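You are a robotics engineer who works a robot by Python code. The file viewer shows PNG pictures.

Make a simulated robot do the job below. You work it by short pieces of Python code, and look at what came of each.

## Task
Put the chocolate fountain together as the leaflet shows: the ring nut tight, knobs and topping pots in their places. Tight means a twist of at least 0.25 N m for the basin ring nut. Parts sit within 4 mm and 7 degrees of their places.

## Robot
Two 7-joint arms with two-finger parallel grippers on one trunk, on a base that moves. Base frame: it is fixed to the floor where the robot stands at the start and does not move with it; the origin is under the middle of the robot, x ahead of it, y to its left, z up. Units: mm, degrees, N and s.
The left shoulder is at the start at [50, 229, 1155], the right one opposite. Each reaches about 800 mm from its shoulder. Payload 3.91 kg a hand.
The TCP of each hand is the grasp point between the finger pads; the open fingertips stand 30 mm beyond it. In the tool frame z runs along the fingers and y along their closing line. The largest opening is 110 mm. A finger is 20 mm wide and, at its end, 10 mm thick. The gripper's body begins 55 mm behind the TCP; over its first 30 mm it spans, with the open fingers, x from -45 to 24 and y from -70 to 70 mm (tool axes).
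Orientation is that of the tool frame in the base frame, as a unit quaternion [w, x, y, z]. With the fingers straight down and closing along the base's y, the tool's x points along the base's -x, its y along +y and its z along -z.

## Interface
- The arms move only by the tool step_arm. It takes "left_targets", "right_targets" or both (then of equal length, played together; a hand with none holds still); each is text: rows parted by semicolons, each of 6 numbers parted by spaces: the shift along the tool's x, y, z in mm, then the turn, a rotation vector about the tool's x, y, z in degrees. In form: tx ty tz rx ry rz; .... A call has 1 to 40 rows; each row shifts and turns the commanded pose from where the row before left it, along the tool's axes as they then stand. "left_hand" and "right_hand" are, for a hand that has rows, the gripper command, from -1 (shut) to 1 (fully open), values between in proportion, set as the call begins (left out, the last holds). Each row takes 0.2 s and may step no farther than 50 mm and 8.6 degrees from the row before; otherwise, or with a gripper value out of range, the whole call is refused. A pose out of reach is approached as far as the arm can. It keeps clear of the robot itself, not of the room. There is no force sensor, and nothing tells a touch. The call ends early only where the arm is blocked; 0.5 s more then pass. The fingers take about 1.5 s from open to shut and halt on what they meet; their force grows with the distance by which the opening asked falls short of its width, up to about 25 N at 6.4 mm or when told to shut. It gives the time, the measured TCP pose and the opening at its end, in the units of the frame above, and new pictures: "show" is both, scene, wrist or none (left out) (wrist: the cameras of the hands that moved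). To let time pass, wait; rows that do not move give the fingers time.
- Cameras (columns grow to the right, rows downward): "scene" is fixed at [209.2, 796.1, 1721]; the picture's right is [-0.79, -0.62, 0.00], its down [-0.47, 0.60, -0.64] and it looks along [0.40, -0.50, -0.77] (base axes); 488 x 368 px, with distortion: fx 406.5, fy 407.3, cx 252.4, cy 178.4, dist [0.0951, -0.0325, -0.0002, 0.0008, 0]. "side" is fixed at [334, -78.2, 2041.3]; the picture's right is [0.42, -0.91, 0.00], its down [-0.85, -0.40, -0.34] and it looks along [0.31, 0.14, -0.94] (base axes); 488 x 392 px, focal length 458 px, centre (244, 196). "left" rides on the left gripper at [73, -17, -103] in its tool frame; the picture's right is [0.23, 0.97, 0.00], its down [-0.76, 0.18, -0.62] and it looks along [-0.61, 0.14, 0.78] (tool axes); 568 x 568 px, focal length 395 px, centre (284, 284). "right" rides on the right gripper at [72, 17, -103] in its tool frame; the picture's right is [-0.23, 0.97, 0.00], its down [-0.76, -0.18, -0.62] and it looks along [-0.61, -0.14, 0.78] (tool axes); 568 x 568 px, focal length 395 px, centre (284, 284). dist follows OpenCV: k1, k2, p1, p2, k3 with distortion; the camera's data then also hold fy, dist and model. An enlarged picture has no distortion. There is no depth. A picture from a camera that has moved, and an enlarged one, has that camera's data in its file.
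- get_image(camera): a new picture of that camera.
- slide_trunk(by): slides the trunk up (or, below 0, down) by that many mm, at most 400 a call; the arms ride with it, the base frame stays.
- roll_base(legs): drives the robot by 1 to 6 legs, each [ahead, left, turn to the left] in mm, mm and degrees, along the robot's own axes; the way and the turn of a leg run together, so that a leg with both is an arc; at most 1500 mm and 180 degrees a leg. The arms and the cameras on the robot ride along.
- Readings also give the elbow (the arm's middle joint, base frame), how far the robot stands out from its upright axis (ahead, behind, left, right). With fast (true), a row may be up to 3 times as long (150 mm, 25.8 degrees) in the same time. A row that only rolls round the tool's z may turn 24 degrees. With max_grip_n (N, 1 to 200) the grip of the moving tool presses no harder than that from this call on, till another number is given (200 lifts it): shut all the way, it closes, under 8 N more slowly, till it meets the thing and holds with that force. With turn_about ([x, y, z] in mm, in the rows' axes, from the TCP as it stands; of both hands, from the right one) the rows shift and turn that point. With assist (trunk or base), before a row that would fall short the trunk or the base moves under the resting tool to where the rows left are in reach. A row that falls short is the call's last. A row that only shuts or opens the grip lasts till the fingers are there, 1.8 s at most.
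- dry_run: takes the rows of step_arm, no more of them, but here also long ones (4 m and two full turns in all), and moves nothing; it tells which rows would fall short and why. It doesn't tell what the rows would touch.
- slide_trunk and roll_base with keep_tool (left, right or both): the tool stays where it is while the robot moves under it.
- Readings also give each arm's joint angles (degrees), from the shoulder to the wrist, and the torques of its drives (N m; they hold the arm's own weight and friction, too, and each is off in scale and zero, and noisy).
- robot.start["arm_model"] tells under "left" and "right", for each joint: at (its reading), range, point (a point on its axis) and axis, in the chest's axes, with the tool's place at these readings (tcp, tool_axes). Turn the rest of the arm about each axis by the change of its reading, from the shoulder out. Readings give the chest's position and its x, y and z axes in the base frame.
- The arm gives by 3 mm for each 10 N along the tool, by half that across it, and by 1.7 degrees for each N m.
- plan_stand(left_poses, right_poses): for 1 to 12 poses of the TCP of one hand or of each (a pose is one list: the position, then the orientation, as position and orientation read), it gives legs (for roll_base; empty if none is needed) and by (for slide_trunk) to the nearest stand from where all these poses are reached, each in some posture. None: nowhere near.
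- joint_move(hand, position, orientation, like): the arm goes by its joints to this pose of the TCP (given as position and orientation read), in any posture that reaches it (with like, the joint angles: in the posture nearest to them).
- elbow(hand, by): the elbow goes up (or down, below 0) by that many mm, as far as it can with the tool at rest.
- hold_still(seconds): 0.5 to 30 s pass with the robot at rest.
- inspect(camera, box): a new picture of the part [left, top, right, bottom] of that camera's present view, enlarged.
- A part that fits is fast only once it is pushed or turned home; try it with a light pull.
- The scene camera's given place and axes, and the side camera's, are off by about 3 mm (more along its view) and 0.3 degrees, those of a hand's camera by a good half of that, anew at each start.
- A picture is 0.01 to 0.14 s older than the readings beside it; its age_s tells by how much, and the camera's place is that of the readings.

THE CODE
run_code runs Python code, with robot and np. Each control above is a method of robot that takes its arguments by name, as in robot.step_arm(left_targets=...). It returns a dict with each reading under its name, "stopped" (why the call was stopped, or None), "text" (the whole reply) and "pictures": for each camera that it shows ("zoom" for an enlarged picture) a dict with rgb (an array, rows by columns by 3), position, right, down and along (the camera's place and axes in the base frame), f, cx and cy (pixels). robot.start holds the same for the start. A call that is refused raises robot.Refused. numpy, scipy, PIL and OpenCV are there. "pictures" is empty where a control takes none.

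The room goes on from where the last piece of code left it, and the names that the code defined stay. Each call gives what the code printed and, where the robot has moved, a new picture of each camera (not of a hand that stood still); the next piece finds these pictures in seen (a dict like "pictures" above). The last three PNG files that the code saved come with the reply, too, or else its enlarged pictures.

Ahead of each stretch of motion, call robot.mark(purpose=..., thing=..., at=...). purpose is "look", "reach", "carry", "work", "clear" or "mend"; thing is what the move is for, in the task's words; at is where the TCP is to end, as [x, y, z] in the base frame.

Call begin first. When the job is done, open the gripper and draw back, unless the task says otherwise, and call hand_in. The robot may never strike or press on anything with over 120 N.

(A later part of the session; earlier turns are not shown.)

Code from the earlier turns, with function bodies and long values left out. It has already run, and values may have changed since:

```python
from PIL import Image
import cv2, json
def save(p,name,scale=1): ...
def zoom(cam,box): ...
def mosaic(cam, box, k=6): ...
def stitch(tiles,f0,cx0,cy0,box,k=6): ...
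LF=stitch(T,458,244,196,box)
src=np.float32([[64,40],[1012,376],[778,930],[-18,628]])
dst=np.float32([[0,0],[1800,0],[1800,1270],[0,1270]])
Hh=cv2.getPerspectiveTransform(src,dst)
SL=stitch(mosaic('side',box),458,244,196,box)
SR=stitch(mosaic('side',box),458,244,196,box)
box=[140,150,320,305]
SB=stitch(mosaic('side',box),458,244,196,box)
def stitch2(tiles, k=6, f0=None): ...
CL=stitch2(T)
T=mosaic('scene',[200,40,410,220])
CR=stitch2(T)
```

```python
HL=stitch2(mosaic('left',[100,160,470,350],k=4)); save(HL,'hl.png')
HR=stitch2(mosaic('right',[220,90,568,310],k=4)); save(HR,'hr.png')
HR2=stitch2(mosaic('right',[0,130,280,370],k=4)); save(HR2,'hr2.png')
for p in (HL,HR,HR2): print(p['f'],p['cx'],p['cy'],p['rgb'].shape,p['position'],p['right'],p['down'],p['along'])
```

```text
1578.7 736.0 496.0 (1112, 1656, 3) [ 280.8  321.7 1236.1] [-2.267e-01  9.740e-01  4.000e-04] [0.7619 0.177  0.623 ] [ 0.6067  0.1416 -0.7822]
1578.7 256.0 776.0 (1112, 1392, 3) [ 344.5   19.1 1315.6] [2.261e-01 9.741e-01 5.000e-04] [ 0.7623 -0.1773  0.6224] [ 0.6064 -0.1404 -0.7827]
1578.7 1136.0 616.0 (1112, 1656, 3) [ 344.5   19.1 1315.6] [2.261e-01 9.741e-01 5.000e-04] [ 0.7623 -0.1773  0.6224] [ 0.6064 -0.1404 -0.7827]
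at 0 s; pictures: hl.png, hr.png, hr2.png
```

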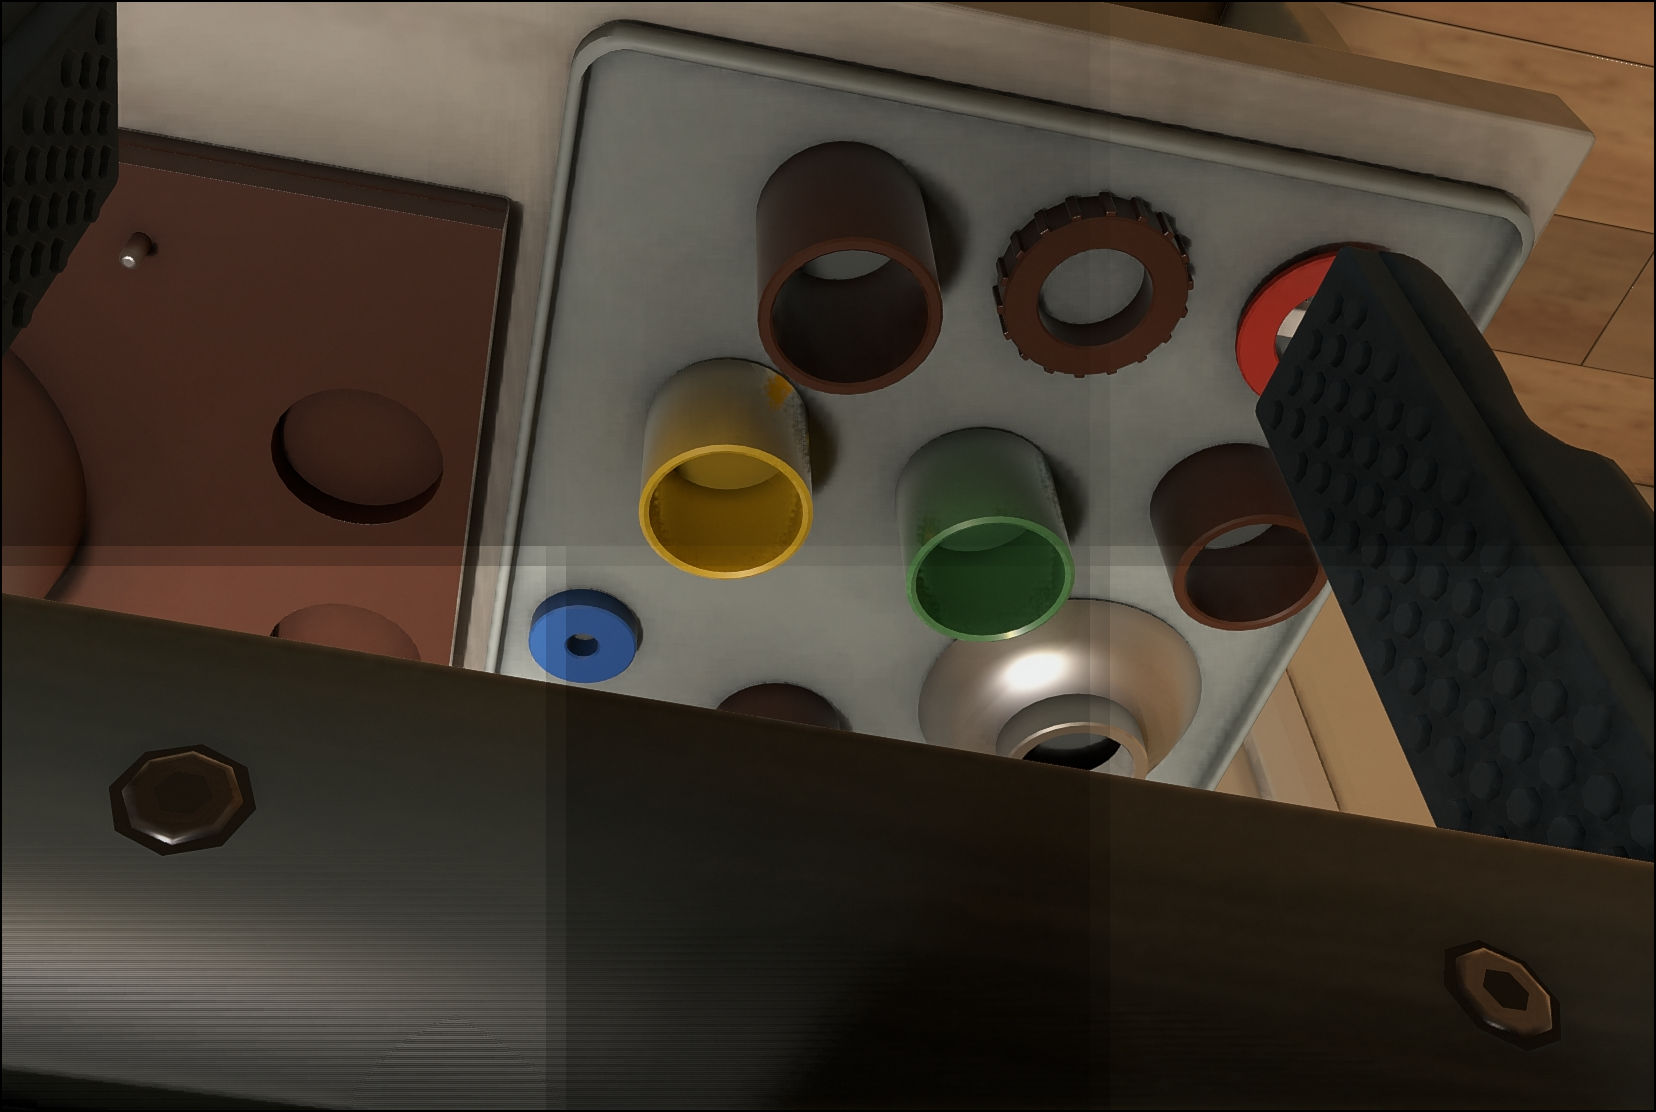

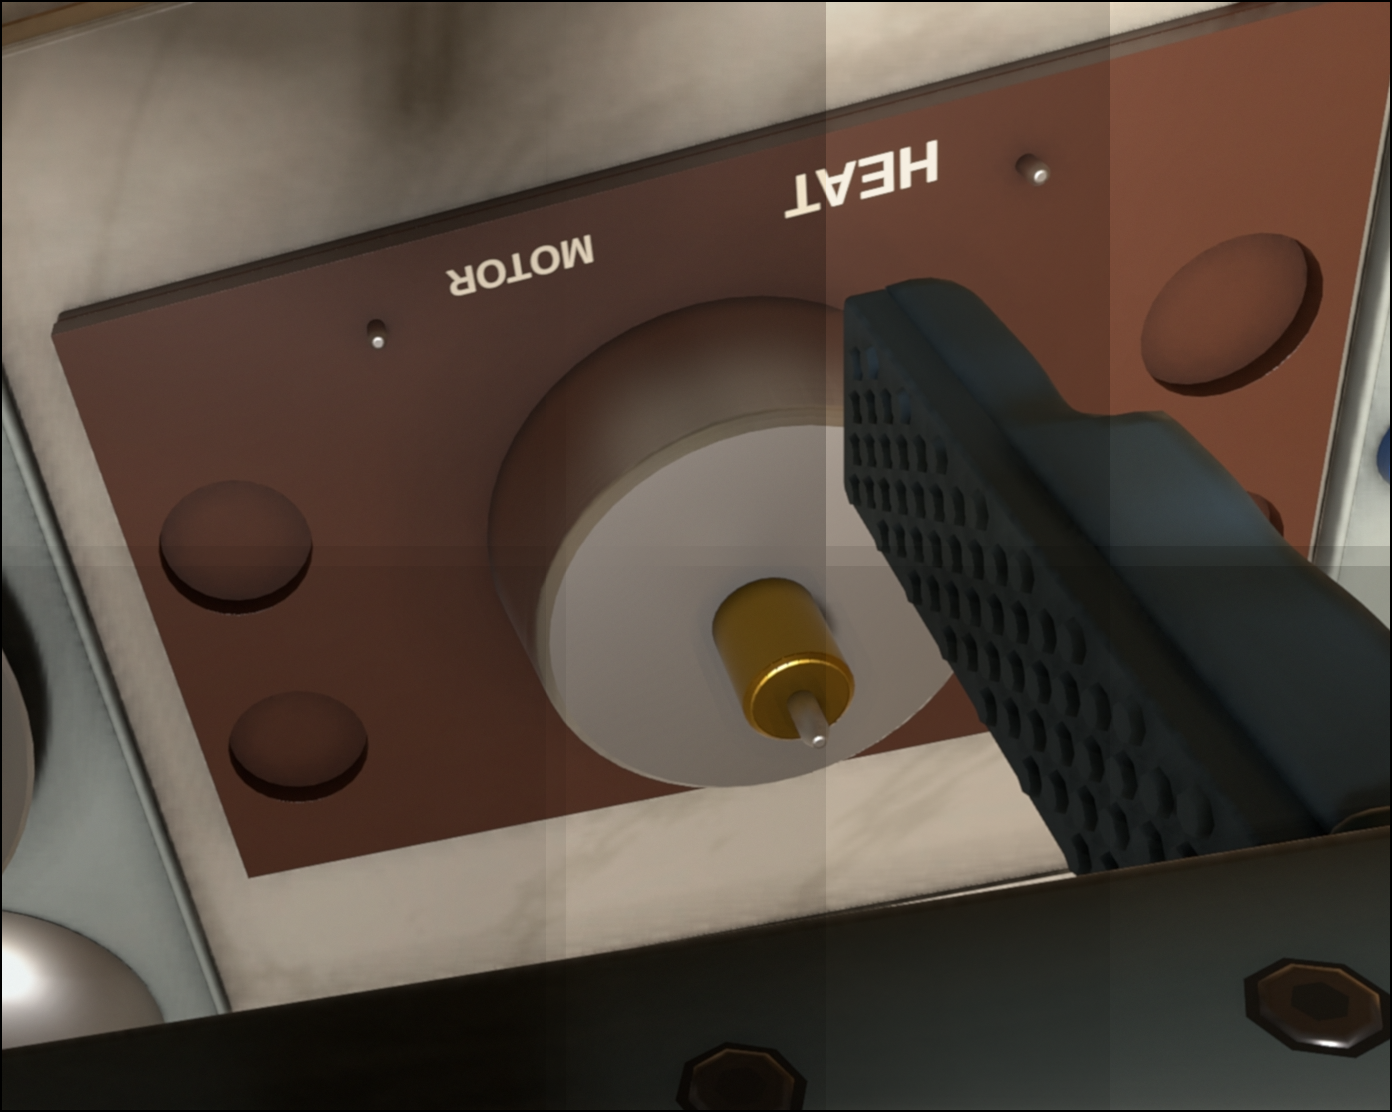

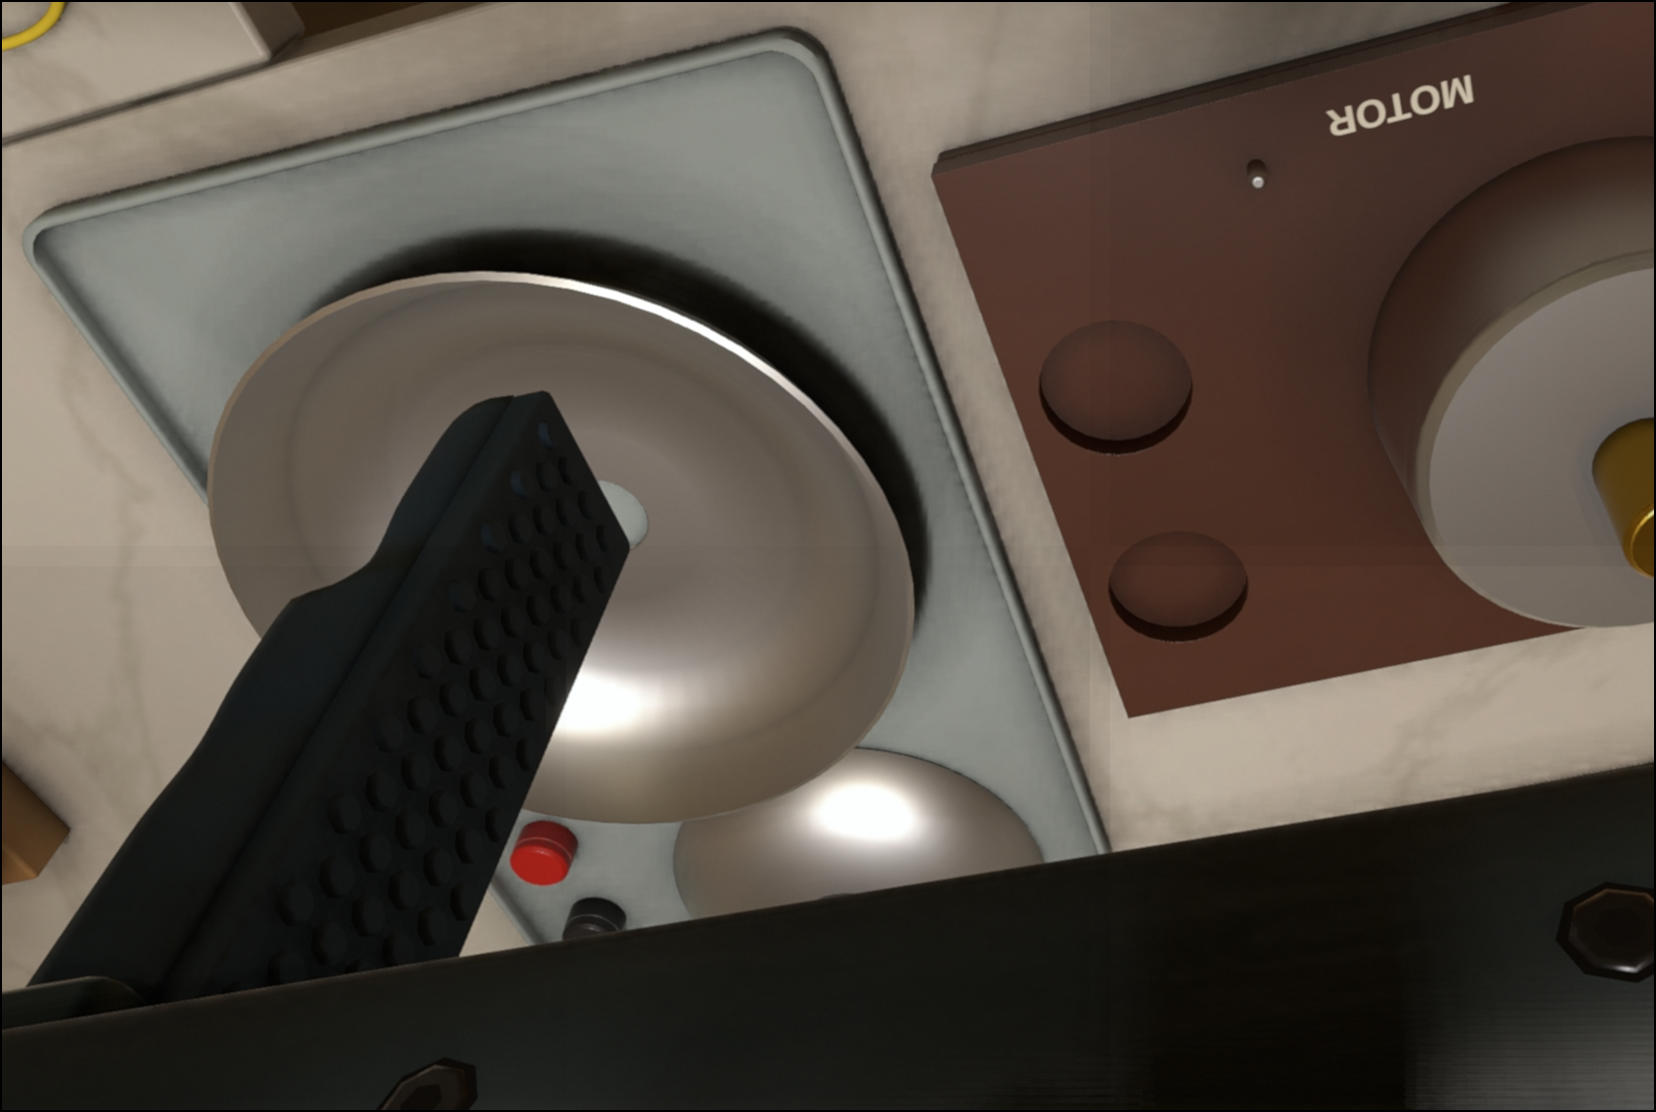

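```python
from scipy.spatial.transform import Rotation as Rot
from scipy.optimize import least_squares
from scipy import ndimage as ndi
np.set_printoptions(precision=2,suppress=True,linewidth=150)
def camR(p):
    R=np.array([p['right'],p['down'],p['along']],float)
    U,_,Vt=np.linalg.svd(R); return U@Vt
def ray(p,uv):
    d=camR(p).T@np.array([(uv[0]-p['cx'])/p['f'],(uv[1]-p['cy'])/p['f'],1.0]); return np.array(p['position'],float),d/np.linalg.norm(d)
def proj(p,X):
    X=np.atleast_2d(X); c=(X-np.array(p['position']))@camR(p).T
    return np.c_[p['cx']+p['f']*c[:,0]/c[:,2],p['cy']+p['f']*c[:,1]/c[:,2]]
def onz(p,uv,z):
    o,d=ray(p,uv); return o+d*(z-o[2])/d[2]
def tri(obs):
    A=np.zeros((3,3));b=np.zeros(3)
    for p,uv in obs:
        o,d=ray(p,uv); M=np.eye(3)-np.outer(d,d); A+=M;b+=M@o
    X=np.linalg.solve(A,b)
    e=[np.linalg.norm(np.cross(X-ray(p,uv)[0],ray(p,uv)[1])) for p,uv in obs]
    return X,np.array(e)
PTS={
'pink':[(SL,(644,177)),(CL,(208,502))],
'augertip':[(SL,(712,62)),(CL,(271,166))],
'tube':[(SL,(864,117)),(CL,(410,59))],
'crown':[(SL,(776,450)),(CL,(600,439))],
'tierM':[(SL,(544,347)),(CL,(370,631))],
'tierS':[(SL,(385,581)),(CL,(598,834))],
'spS':[(SL,(610,607)),(CL,(707,637))],
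'blue':[(SL,(724,742)),(CL,(894,577)),(HL,(582,644))],
'spM':[(SL,(228,745)),(CL,(754,1018))],
'green':[(SL,(393,783)),(CL,(870,833)),(HL,(990,579))],
'yellow':[(SL,(547,871)),(CL,(1025,694)),(HL,(726,511))],
'gasket':[(SL,(164,899)),(CL,(907,1163))],
'nut':[(SL,(305,958)),(CL,(1031,1008)),(HL,(1096,298))],
'spL':[(SL,(421,1005)),(CL,(1159,816)),(HL,(850,316))],
'heat':[(SL,(866,1111)),(CL,(1345,490)),(HL,(128,261)),(HR,(1041,176))],
'motor':[(SB,(647,714)),(CR,(766,673)),(HR,(378,342))],
'drive':[(SB,(521,354)),(CR,(506,530)),(HR,(819,741))],
'boss':[(SB,(523,370)),(CR,(502,565)),(HR,(800,697))],
'cFL':[(SB,(23,511)),(CR,(466,1122)),(HL,(503,230))],
'cBL':[(SB,(254,64)),(CR,(39,863))],
'cBR':[(SB,(1032,375)),(CR,(508,411)),(HR,(248,878))],
'cFR':[(SB,(836,861)),(HR,(52,336))],
'hBL':[(SB,(267,199)),(CR,(187,873))],
'hFL':[(SB,(182,366)),(CR,(345,966)),(HL,(357,457))],
'hBR':[(SB,(912,461)),(CR,(565,491)),(HR,(298,746))],
'hFR':[(SB,(838,641)),(CR,(712,561)),(HR,(236,547))],
'white':[(SR,(881,345)),(CR,(591,57))],
'black':[(SR,(820,469)),(CR,(661,128))],
'red':[(SR,(782,570)),(CR,(733,162)),(HR2,(541,861))],
'tierL':[(SR,(571,322)),(CR,(535,184))],
'basinhole':[(SR,(439,805)),(CR,(878,367))],
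}
X0={}
for k,o in PTS.items():
    X0[k],e=tri(o); print(k,X0[k],e)
```

```text
pink [910.84 521.98 871.55] [0.17 0.17]
augertip [ 901.55  447.35 1020.29] [0.13 0.13]
tube [ 903.72  372.68 1021.85] [0.15 0.15]
crown [806.97 392.36 866.76] [0.65 0.65]
tierM [809.22 521.98 865.76] [0.7 0.7]
tierS [669.88 529.53 860.48] [0.71 0.71]
spS [707.19 431.44 848.82] [1.1 1.1]
blue [672.55 354.65 833.84] [0.91 2.62 2.93]
spM [566.6  549.75 864.77] [1.1 1.1]
green [580.41 469.38 871.01] [1.58 2.44 3.06]
yellow [573.32 383.98 870.63] [1.22 2.98 3.31]
gasket [494.13 549.41 838.42] [1.4 1.4]
nut [495.37 476.27 839.89] [2.04 2.82 3.98]
spL [493.6  399.42 880.14] [1.49 3.08 3.43]
heat [539.18 205.8  851.01] [0.95 2.26 2.65 1.11]
motor [545.76  10.18 851.84] [1.69 1.09 0.98]
drive [637.95 110.84 967.35] [0.97 1.02 0.62]
boss [638.25 111.1  945.92] [1.36 1.13 0.78]
cFL [511.96 305.15 838.71] [1.31 2.68 2.75]
cBL [750.83 311.35 841.53] [0.67 0.67]
cBR [764.56 -83.01 839.26] [1.74 1.03 1.51]
cFR [524.23 -89.66 841.13] [1.68 1.68]
hBL [692.57 273.82 841.63] [1.29 1.29]
hFL [602.85 271.84 839.09] [0.72 2.67 2.47]
hBR [703.53 -49.07 839.12] [1.76 1.29 1.55]
hFR [613.55 -51.66 839.46] [2.08 1.53 1.48]
white [ 899.8  -360.47  865.  ] [0.77 0.77]
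black [ 844.31 -359.67  837.7 ] [1.08 1.08]
red [ 792.52 -358.1   835.32] [1.49 1.27 2.27]
tierL [ 850.64 -229.77  866.62] [1.08 1.08]
basinhole [ 631.44 -257.83  824.63] [0.97 0.97]
at 0 s; pictures: none, as the robot has not moved
```

```python
for c in ('left','right','side','scene'):
    p=robot.start['pictures'][c]; print(c,{k:v for k,v in p.items() if k!='rgb'})
def circ(c,r,n=120,a0=0,a1=360,nrm=None):
    a=np.radians(np.linspace(a0,a1,n,endpoint=(a1-a0)<360))
    P=np.c_[r*np.cos(a),r*np.sin(a),0*a]
    if nrm is not None:
        nrm=np.array(nrm,float)/np.linalg.norm(nrm); ax=np.cross([0,0,1],nrm); s=np.linalg.norm(ax)
        if s>1e-9: P=Rot.from_rotvec(ax/s*np.arctan2(s,nrm[2])).apply(P)
    return P+np.array(c,float)
def topview(p,c,half,res=0.15):
    # rectify picture on the horizontal plane through c ; x up, y left
    n=int(2*half/res); g=(np.arange(n)+0.5)*res-half
    Xg,Yg=np.meshgrid(-g,-g,indexing='ij')
    P=np.c_[Xg.ravel()+c[0],Yg.ravel()+c[1],np.full(n*n,c[2])]
    uv=proj(p,P)-0.5
    return cv2.remap(p['rgb'],uv[:,0].reshape(n,n).astype(np.float32),uv[:,1].reshape(n,n).astype(np.float32),cv2.INTER_CUBIC)
def radprof(p,c,rmax,step=0.1):
    rs=np.arange(1,rmax,step); a=np.radians(np.arange(0,360,3))
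    P=np.stack([c[0]+np.outer(rs,np.cos(a)),c[1]+np.outer(rs,np.sin(a)),np.full((len(rs),len(a)),c[2])],-1)
    uv=proj(p,P.reshape(-1,3))-0.5
    im=cv2.remap(np.sqrt(p['rgb'].astype(np.float32)),uv[:,0].reshape(len(rs),-1).astype(np.float32),uv[:,1].reshape(len(rs),-1).astype(np.float32),cv2.INTER_LINEAR)
    g=np.linalg.norm(ndi.gaussian_filter1d(im,0.25/step,axis=0,order=1),axis=2)/step
    return rs,g
from scipy.signal import find_peaks
for k,o in PTS.items():
    if k[0]=='c' and k!='crown' or k in('heat','motor','drive','augertip'): continue
    s=k+': '
    for p,uv in o:
        c=onz(p,uv,X0[k][2]); rs,g=radprof(p,c,36)
        m=np.sqrt(g).mean(1); pk,_=find_peaks(m,prominence=0.08)
        s+=' | '+' '.join('%.1f(%.1f)'%(rs[i],m[i]) for i in pk if rs[i]>3)
    print(s)
```

```text
left {'position': array([ 280.8,  321.7, 1236.1]), 'right': array([-0.23,  0.97,  0.  ]), 'down': array([0.76, 0.18, 0.62]), 'along': array([ 0.61,  0.14, -0.78]), 'f': 394.7, 'cx': 284.0, 'cy': 284.0, 'age_s': 0.021}
right {'position': array([ 344.5,   19.1, 1315.6]), 'right': array([0.23, 0.97, 0.  ]), 'down': array([ 0.76, -0.18,  0.62]), 'along': array([ 0.61, -0.14, -0.78]), 'f': 394.7, 'cx': 284.0, 'cy': 284.0, 'age_s': 0.046}
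side {'position': array([ 334. ,  -78.2, 2041.3]), 'right': array([ 0.42, -0.91,  0.  ]), 'down': array([-0.85, -0.4 , -0.34]), 'along': array([ 0.31,  0.14, -0.94]), 'f': 458.4, 'cx': 244.0, 'cy': 196.0, 'age_s': 0.03}
scene {'position': array([ 209.2,  796.1, 1721. ]), 'right': array([-0.79, -0.62,  0.  ]), 'down': array([-0.47,  0.6 , -0.64]), 'along': array([ 0.4 , -0.5 , -0.77]), 'f': 406.5, 'cx': 252.4, 'cy': 178.4, 'fy': 407.3, 'dist': array([ 0.1 , -0.03, -0.  ,  0.  ,  0.  ]), 'model': 'radial', 'age_s': 0.048}
pink:  | 5.8(0.5) 23.2(1.6) 25.5(1.3) | 11.5(0.6) 22.1(1.4) 24.3(1.6)
tube:  | 4.5(0.4) 16.8(1.5) 18.4(1.3) 19.8(1.2) | 5.0(0.5) 17.1(1.6) 19.2(1.4) 27.8(0.7) 30.1(0.6) 31.9(0.8)
crown:  | 6.6(0.7) 13.5(0.6) 15.0(0.7) 26.2(1.1) 29.5(1.4) | 5.8(0.7) 13.3(0.9) 24.8(0.9) 28.5(1.4)
tierM:  | 10.1(1.0) 20.7(1.0) 25.7(1.0) 33.2(0.6) | 7.5(1.5) 20.5(1.6) 25.5(1.4) 35.3(0.7)
tierS:  | 8.9(0.7) 11.8(1.0) 19.8(0.8) 23.2(0.7) 24.7(0.8) 32.1(1.0) | 10.6(1.1) 20.6(1.5) 25.7(1.3) 32.7(0.8)
spS:  | 9.9(0.8) 19.8(1.2) 24.6(1.5) 34.2(0.6) | 5.3(1.0) 20.4(1.5) 24.3(1.8)
blue:  | 5.4(1.7) 18.9(1.8) 22.1(0.8) 35.5(0.5) | 5.5(1.9) 18.6(1.6) 22.7(0.9) 33.4(0.6) | 5.7(2.1) 12.8(0.4) 18.8(1.9) 21.9(0.9) 25.5(0.9) 29.0(0.7)
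spM:  | 20.4(1.6) 24.3(1.8) | 20.6(1.7) 24.4(1.7) 34.2(0.6)
green:  | 23.1(1.6) 25.5(1.1) | 4.6(1.1) 23.5(1.5) 26.3(1.1) | 5.5(0.4) 12.3(0.5) 22.8(1.5) 23.6(1.5) 25.2(1.2) 26.2(1.1)
yellow:  | 5.5(0.6) 23.1(1.6) 25.8(1.7) | 3.5(0.8) 8.2(0.9) 22.8(2.5) 25.8(1.9) 35.3(0.6) | 8.6(0.8) 22.5(1.5) 24.1(1.6)
gasket:  | 16.5(2.0) 27.9(1.9) | 16.4(2.2) 27.7(2.0)
nut:  | 11.5(0.9) 16.0(1.3) 27.4(1.4) | 8.3(0.9) 16.4(1.6) 17.3(1.7) 25.9(1.8) 26.9(1.8) 28.1(1.4) 30.9(0.8) 33.5(0.8) | 8.5(0.9) 16.4(1.8) 26.9(1.7) 28.3(1.4) 33.6(0.7)
spL:  | 20.4(1.4) 24.5(1.8) | 20.4(2.1) 23.3(1.4) 24.3(2.0) | 11.6(0.7) 21.1(1.3) 24.9(1.5)
boss:  | 3.7(1.4) 13.7(2.3) 14.2(2.1) 15.7(2.4) 27.7(0.5) | 3.3(0.9) 11.7(1.2) 13.3(1.5) 15.4(1.5) 23.6(0.5) | 12.0(1.3) 13.4(1.5) 15.3(1.6) 29.5(0.5)
hBL:  | 23.1(0.8) 26.7(1.7) 35.5(0.4) | 19.0(0.9) 26.4(1.9)
hFL:  | 23.3(0.8) 26.6(1.7) | 19.9(0.9) 26.6(2.0) 35.5(0.4) | 19.3(0.8) 27.1(1.6)
hBR:  | 24.3(0.9) 26.8(1.8) | 16.5(0.7) 26.4(1.8) 35.5(0.4) | 20.3(0.7) 26.9(1.4) 35.5(0.4)
hFR:  | 25.2(1.2) 26.9(1.9) | 16.8(0.7) 26.4(1.9) 35.5(0.4) | 22.1(0.8) 26.9(1.4)
white:  | 5.3(0.5) 23.1(1.8) 26.1(2.0) | 21.5(1.2) 24.3(1.6)
black:  | 10.7(1.2) 12.6(2.0) 19.6(0.7) 30.2(0.5) | 9.8(0.7) 12.3(1.4) 21.9(0.7)
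red:  | 12.6(1.7) 18.9(0.7) 33.9(0.6) | 6.5(0.5) 13.0(1.4) 33.3(0.7) | 5.1(0.6) 13.3(1.2) 26.4(0.6)
tierL:  | 12.6(1.0) 20.8(1.1) 25.9(1.1) 31.5(0.8) | 6.2(0.9) 20.9(1.5) 25.5(0.8) 27.8(0.7)
basinhole:  | 14.0(0.6) 16.3(1.6) 17.5(2.8) | 3.2(1.0) 5.3(0.8) 17.8(0.9)
at 0 s; pictures: none, as the robot has not moved
```

```python
A=stitch2(mosaic('scene',[0,0,488,368],k=3)); save(A,'scene_all.png'); SCA=A
A=stitch2(mosaic('side',[0,0,488,392],k=3)); save(A,'side_all.png'); SIA=A
print(SCA['f'],SCA['cx'],SCA['cy'],SIA['f'],SIA['cx'],SIA['cy'])
print('counter edge',onz(SB,(0,705),821),onz(SB,(200,803),821),onz(HL,(1595,132),821),onz(HL,(830,0),821),onz(HR2,(0,200),821))
for P in ([911,522,860],[900,-360,860],[638,111,940],[904,372,1000]):
    for h in ('left','right'):
        try:
            r=robot.plan_stand(**{h+'_poses':[P+[0,0,1,0]]}); print(P,h,r['text'] if r else r)
        except Exception as e: print(P,h,e)
```

```text
1261.7 765.9925369556531 549.2021516726211 1380.8 735.0 590.4013890898567
counter edge [431.29 275.02 821.  ] [430.61 173.52 821.  ] [418.79 604.54 821.  ] [430.99 382.8  821.  ] [ 471.3  -395.88  821.  ]
[911, 522, 860] left legs: [[150.0, 375.0, 0.0], [0.0, 0.0, -60.0]]
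by: -100.0
[911, 522, 860] right legs: [[450.0, 975.0, 0.0]]
by: 0.0
[900, -360, 860] left legs: None
by: None
[900, -360, 860] right legs: None
by: None
[638, 111, 940] left legs: [[150.0, 0.0, 0.0]]
by: 0.0
[638, 111, 940] right legs: [[150.0, 150.0, 0.0]]
by: 0.0
[904, 372, 1000] left legs: [[150.0, 225.0, 0.0], [0.0, 0.0, -60.0]]
by: 0.0
[904, 372, 1000] right legs: [[600.0, 975.0, 0.0]]
by: 0.0
at 0 s; pictures: scene, side, scene_all.png, side_all.png
```

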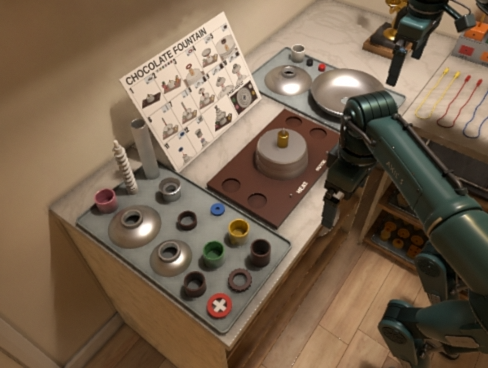

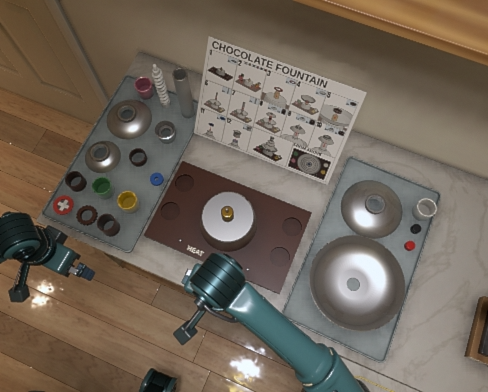

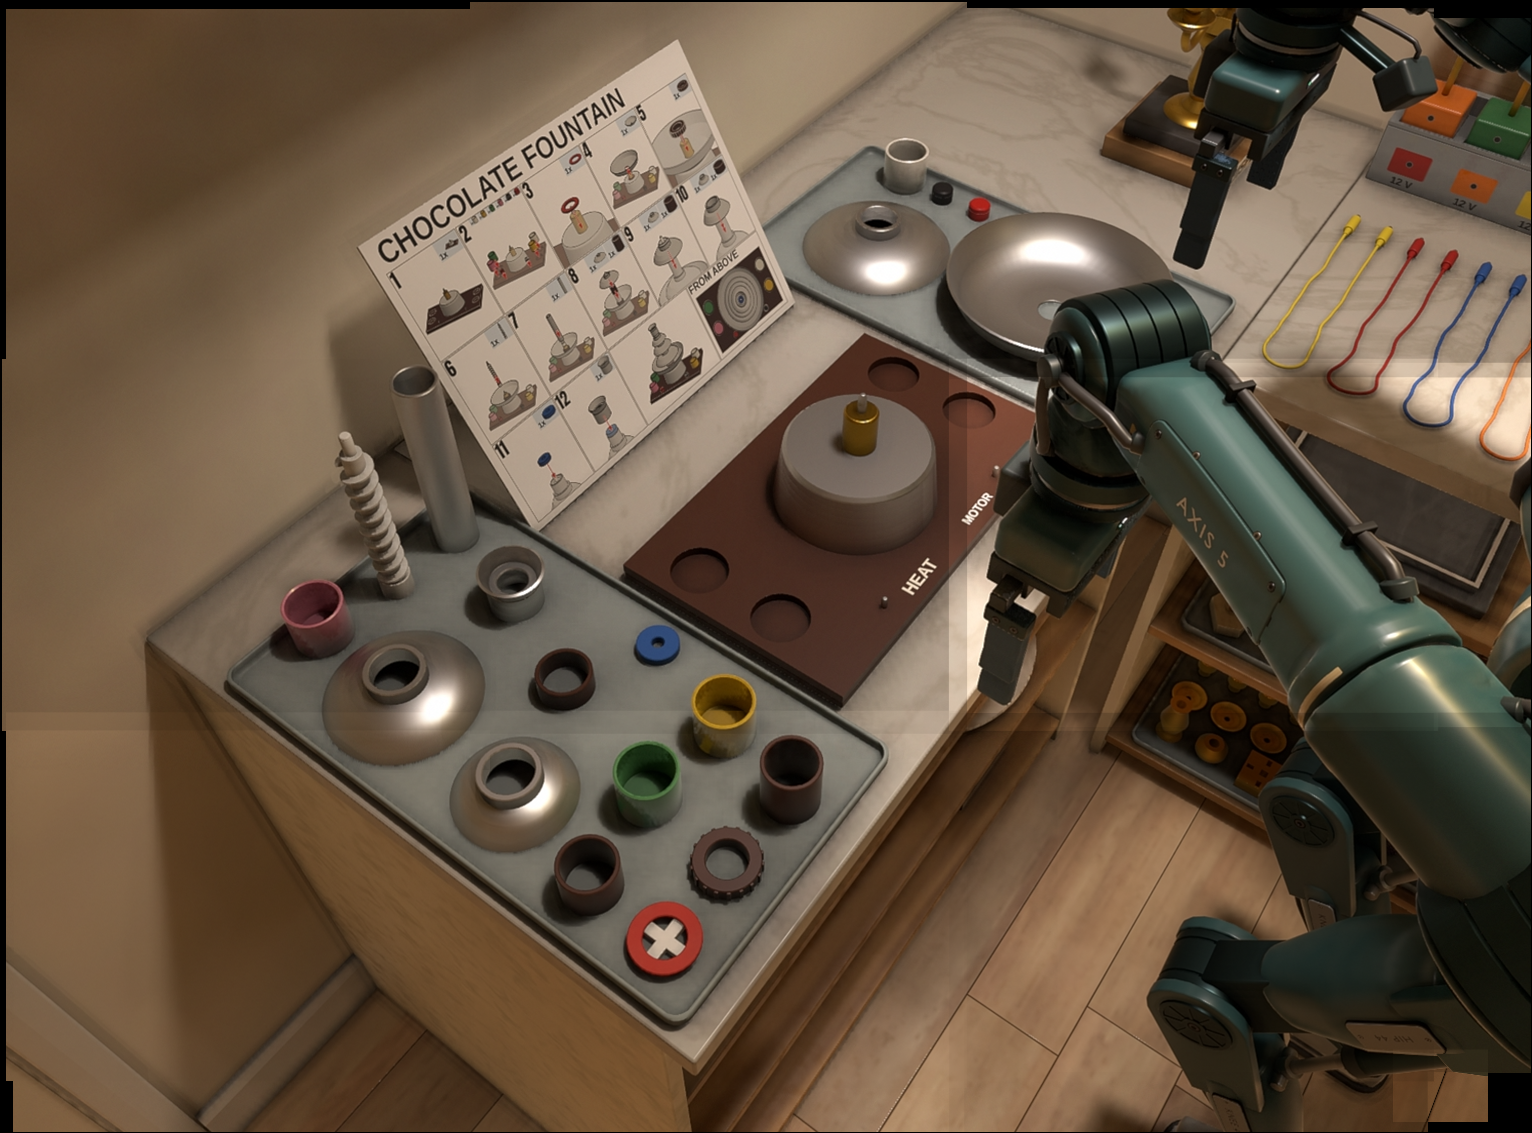

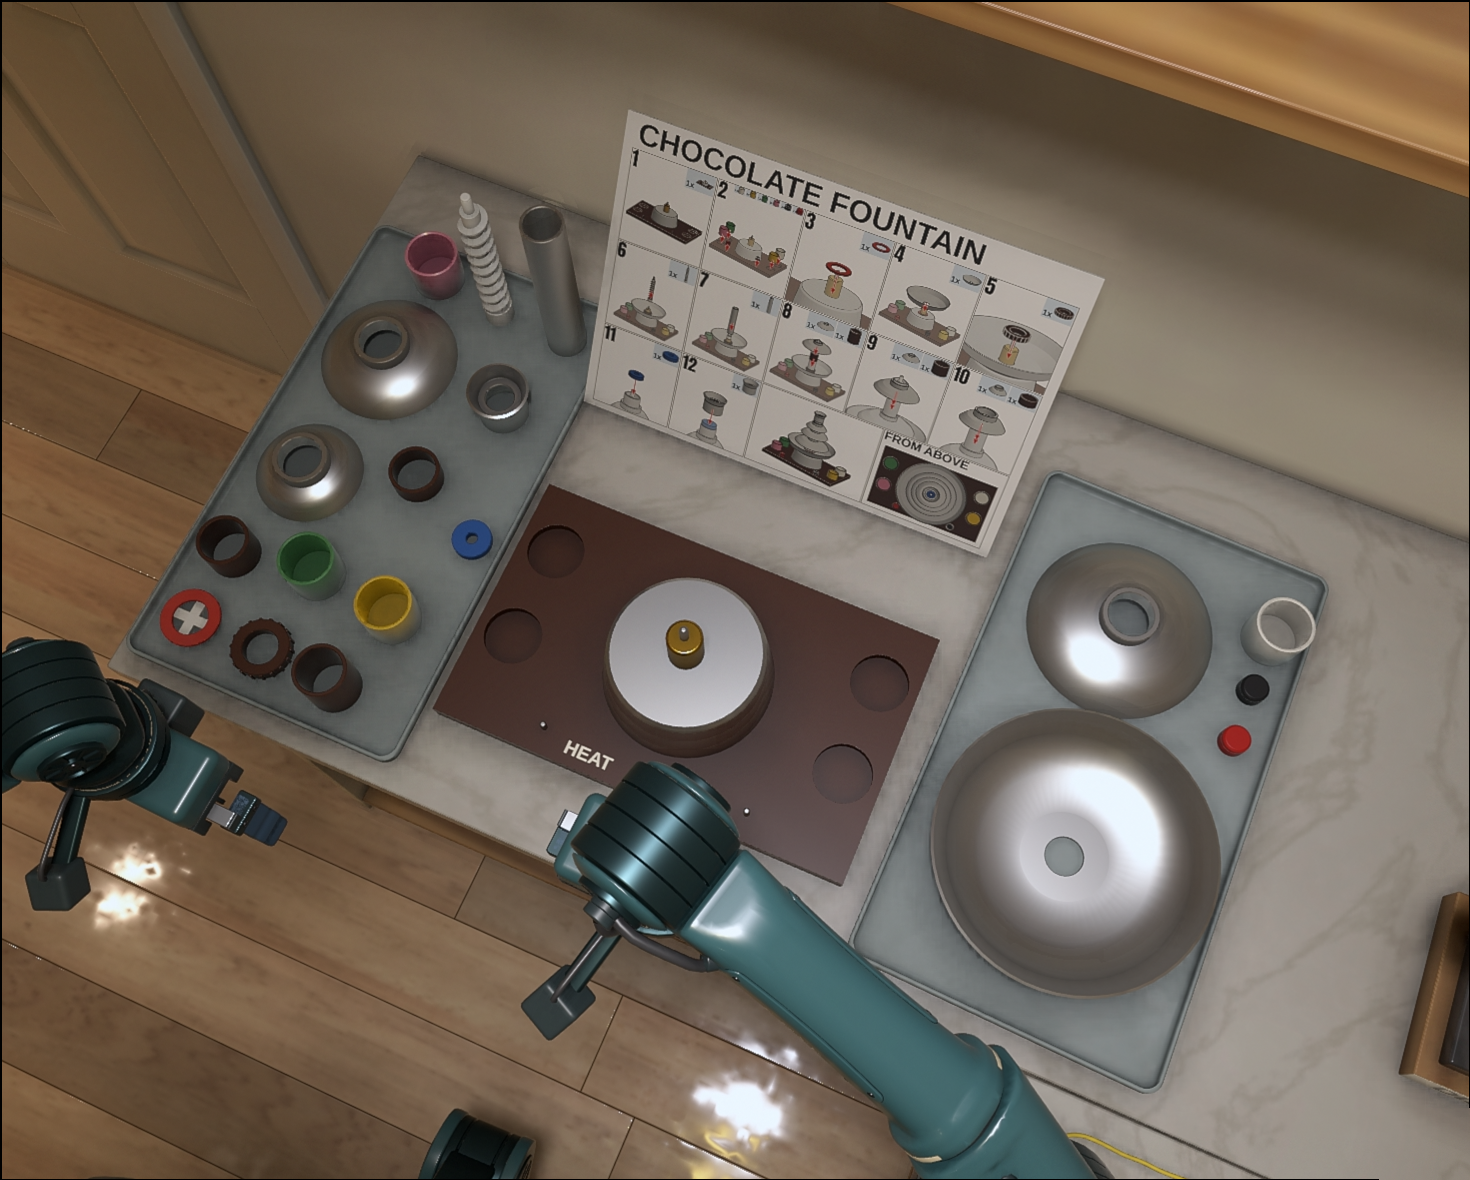

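```python
print('knee',tri([(SCA,(1213,975)),(SIA,(470,1165))]))
for z in (400,450,500,550,600): print(z,onz(SCA,(1197,1028),z),onz(SCA,(1305,820),z),onz(SIA,(450,1110),z),onz(SIA,(535,1145),z))
print('leaf TL',tri([(SCA,(358,246)),(SIA,(629,110))]))
print('leaf TR',tri([(SCA,(679,40)),(SIA,(1105,278))]))
print('leaf BL',tri([(SCA,(538,528)),(SIA,(585,402))]))
print('leaf BR',tri([(SCA,(794,305)),(SIA,(987,556))]))
print('counter corner back',tri([(SCA,(147,636)),(SIA,(420,155))]),'front',tri([(SCA,(695,1060)),(SIA,(110,662))]))
for z in (1300,1400,1500,1600): print('shelf',z,onz(SIA,(890,0),z),onz(SIA,(1468,195),z))
print('wing',onz(SCA,(1300,400),821),onz(SCA,(1500,500),821),onz(HR2,(270,62),821),onz(HR2,(235,0),821))
print('rcam body',tri([(SCA,(1405,85)),(SIA,(559,1003))]))
print('lcam body',onz(SIA,(58,882),1245))
AM=robot.start['arm_model']
def fk(h,q):
    m=AM[h]; R=np.eye(3); t=np.zeros(3); pts=[]
    for i in range(7):
        a=np.array(m['axis'][i]); a=a/np.linalg.norm(a); p=np.array(m['point'][i])
        pts.append(R@p+t)
        Ri=Rot.from_rotvec(a*np.radians(q[i]-m['at'][i])).as_matrix()
        t=R@(p-Ri@p)+t; R=R@Ri
    T=np.array(m['tool_axes']).T
    U,_,Vt=np.linalg.svd(T)
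    return R@np.array(m['tcp'])+t,R@U@Vt,np.array(pts)
for h in AM: print(fk(h,[0]*7))
```

```text
knee (array([152.48, 141.53, 481.6 ]), array([2.25, 2.25]))
400 [139.74 160.79 400.  ] [ 147.17 -135.82  400.  ] [180.89 200.24 400.  ] [188.89  97.64 400.  ]
450 [142.37 184.84 450.  ] [ 149.51 -100.54  450.  ] [185.56 191.76 450.  ] [193.31  92.28 450.  ]
500 [145.   208.89 500.  ] [151.86 -65.27 500.  ] [190.22 183.27 500.  ] [197.73  86.92 500.  ]
550 [147.63 232.93 550.  ] [154.21 -30.   550.  ] [194.88 174.79 550.  ] [202.15  81.57 550.  ]
600 [150.26 256.98 600.  ] [156.56   5.28 600.  ] [199.55 166.31 600.  ] [206.57  76.21 600.  ]
leaf TL (array([ 998.59,  330.42, 1086.84]), array([0.09, 0.09]))
leaf TR (array([1013.53,  -88.51, 1084.04]), array([1.46, 1.46]))
leaf BL (array([846.97, 323.11, 833.91]), array([1.57, 1.57]))
leaf BR (array([866.75, -93.39, 820.24]), array([0.17, 0.17]))
counter corner back (array([1037.22,  618.34,  823.05]), array([0.57, 0.57])) front (array([426.02, 599.35, 824.33]), array([0.25, 0.25]))
shelf 1300 [1005.56  119.76 1300.  ] [1017.19 -274.5  1300.  ]
shelf 1400 [ 914.97   93.06 1400.  ] [ 925.02 -248.02 1400.  ]
shelf 1500 [ 824.38   66.35 1500.  ] [ 832.86 -221.54 1500.  ]
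shelf 1600 [ 733.78   39.65 1600.  ] [ 740.7  -195.06 1600.  ]
wing [ 362.97 -293.24  821.  ] [ 155.71 -279.15  821.  ] [ 450.61 -283.43  821.  ] [ 431.23 -283.27  821.  ]
rcam body (array([ 335.37,   18.85, 1323.54]), array([1.56, 1.56]))
lcam body [ 271.81  318.43 1245.  ]
(array([  50.16,  228.95, -800.01]), array([[-1.,  0.,  0.],
       [ 0.,  1.,  0.],
       [-0.,  0., -1.]]), array([[  50.  ,  164.6 ,    0.  ],
       [  50.  ,  229.  ,    0.  ],
       [  50.03,  229.01,  -93.05],
       [  70.03,  228.99, -310.03],
       [  50.05,  228.97, -406.04],
       [  50.12,  228.98, -610.01],
       [  50.11,  228.96, -665.01]]))
(array([  49.97, -229.01, -799.98]), array([[-1., -0.,  0.],
       [-0.,  1., -0.],
       [-0., -0., -1.]]), array([[  50.  , -164.6 ,    0.  ],
       [  50.  , -229.  ,    0.  ],
       [  50.04, -229.01,  -93.  ],
       [  70.04, -228.94, -309.99],
       [  50.04, -229.  , -405.91],
       [  50.03, -228.98, -609.98],
       [  50.03, -228.97, -664.98]]))
at 0 s; pictures: none, as the robot has not moved
```

```python
P0=robot.start['pictures']
print('cab floor corner',onz(P0['left'],(363,78),0),onz(SIA,(367,803),0),onz(SCA,(1058,735),0),onz(SCA,(800,1125),0))
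print('toe',onz(SCA,(1175,1120),40),onz(SCA,(1335,1075),20))
for P in ([850,229,965],[830,229,965],[810,229,965],[780,229,965]):
    r=robot.plan_stand(left_poses=[P+[0,0,1,0]],right_poses=[[P[0],-229,P[2],0,0,1,0]]); print(P,r['text'])
    r=robot.plan_stand(left_poses=[[P[0],329,P[2],0,0,1,0]],right_poses=[[P[0],-129,P[2],0,0,1,0]]); print(P,r['text'])
A=stitch2(mosaic('scene',[330,220,488,368],k=5)); save(A,'legs.png')
A=stitch2(mosaic('left',[0,0,500,200],k=3)); save(A,'cab.png')
A=stitch2(mosaic('scene',[300,0,488,240],k=6)); save(A,'grip.png'); GR=A
```

```text
cab floor corner [463.54 594.21   0.  ] [466.33 588.34   0.  ] [ 495.73 -319.03   -0.  ] [465.98 397.36   0.  ]
toe [ 91.68 110.52  40.  ] [-48.72 -76.98  20.  ]
[850, 229, 965] legs: None
by: None
[850, 229, 965] legs: None
by: None
[830, 229, 965] legs: None
by: None
[830, 229, 965] legs: None
by: None
[810, 229, 965] legs: None
by: None
[810, 229, 965] legs: None
by: None
[780, 229, 965] legs: [[150.0, 0.0, 0.0]]
by: 0.0
[780, 229, 965] legs: [[150.0, 75.0, 0.0]]
by: 0.0
at 0 s; pictures: scene, side, legs.png, cab.png, grip.png
```

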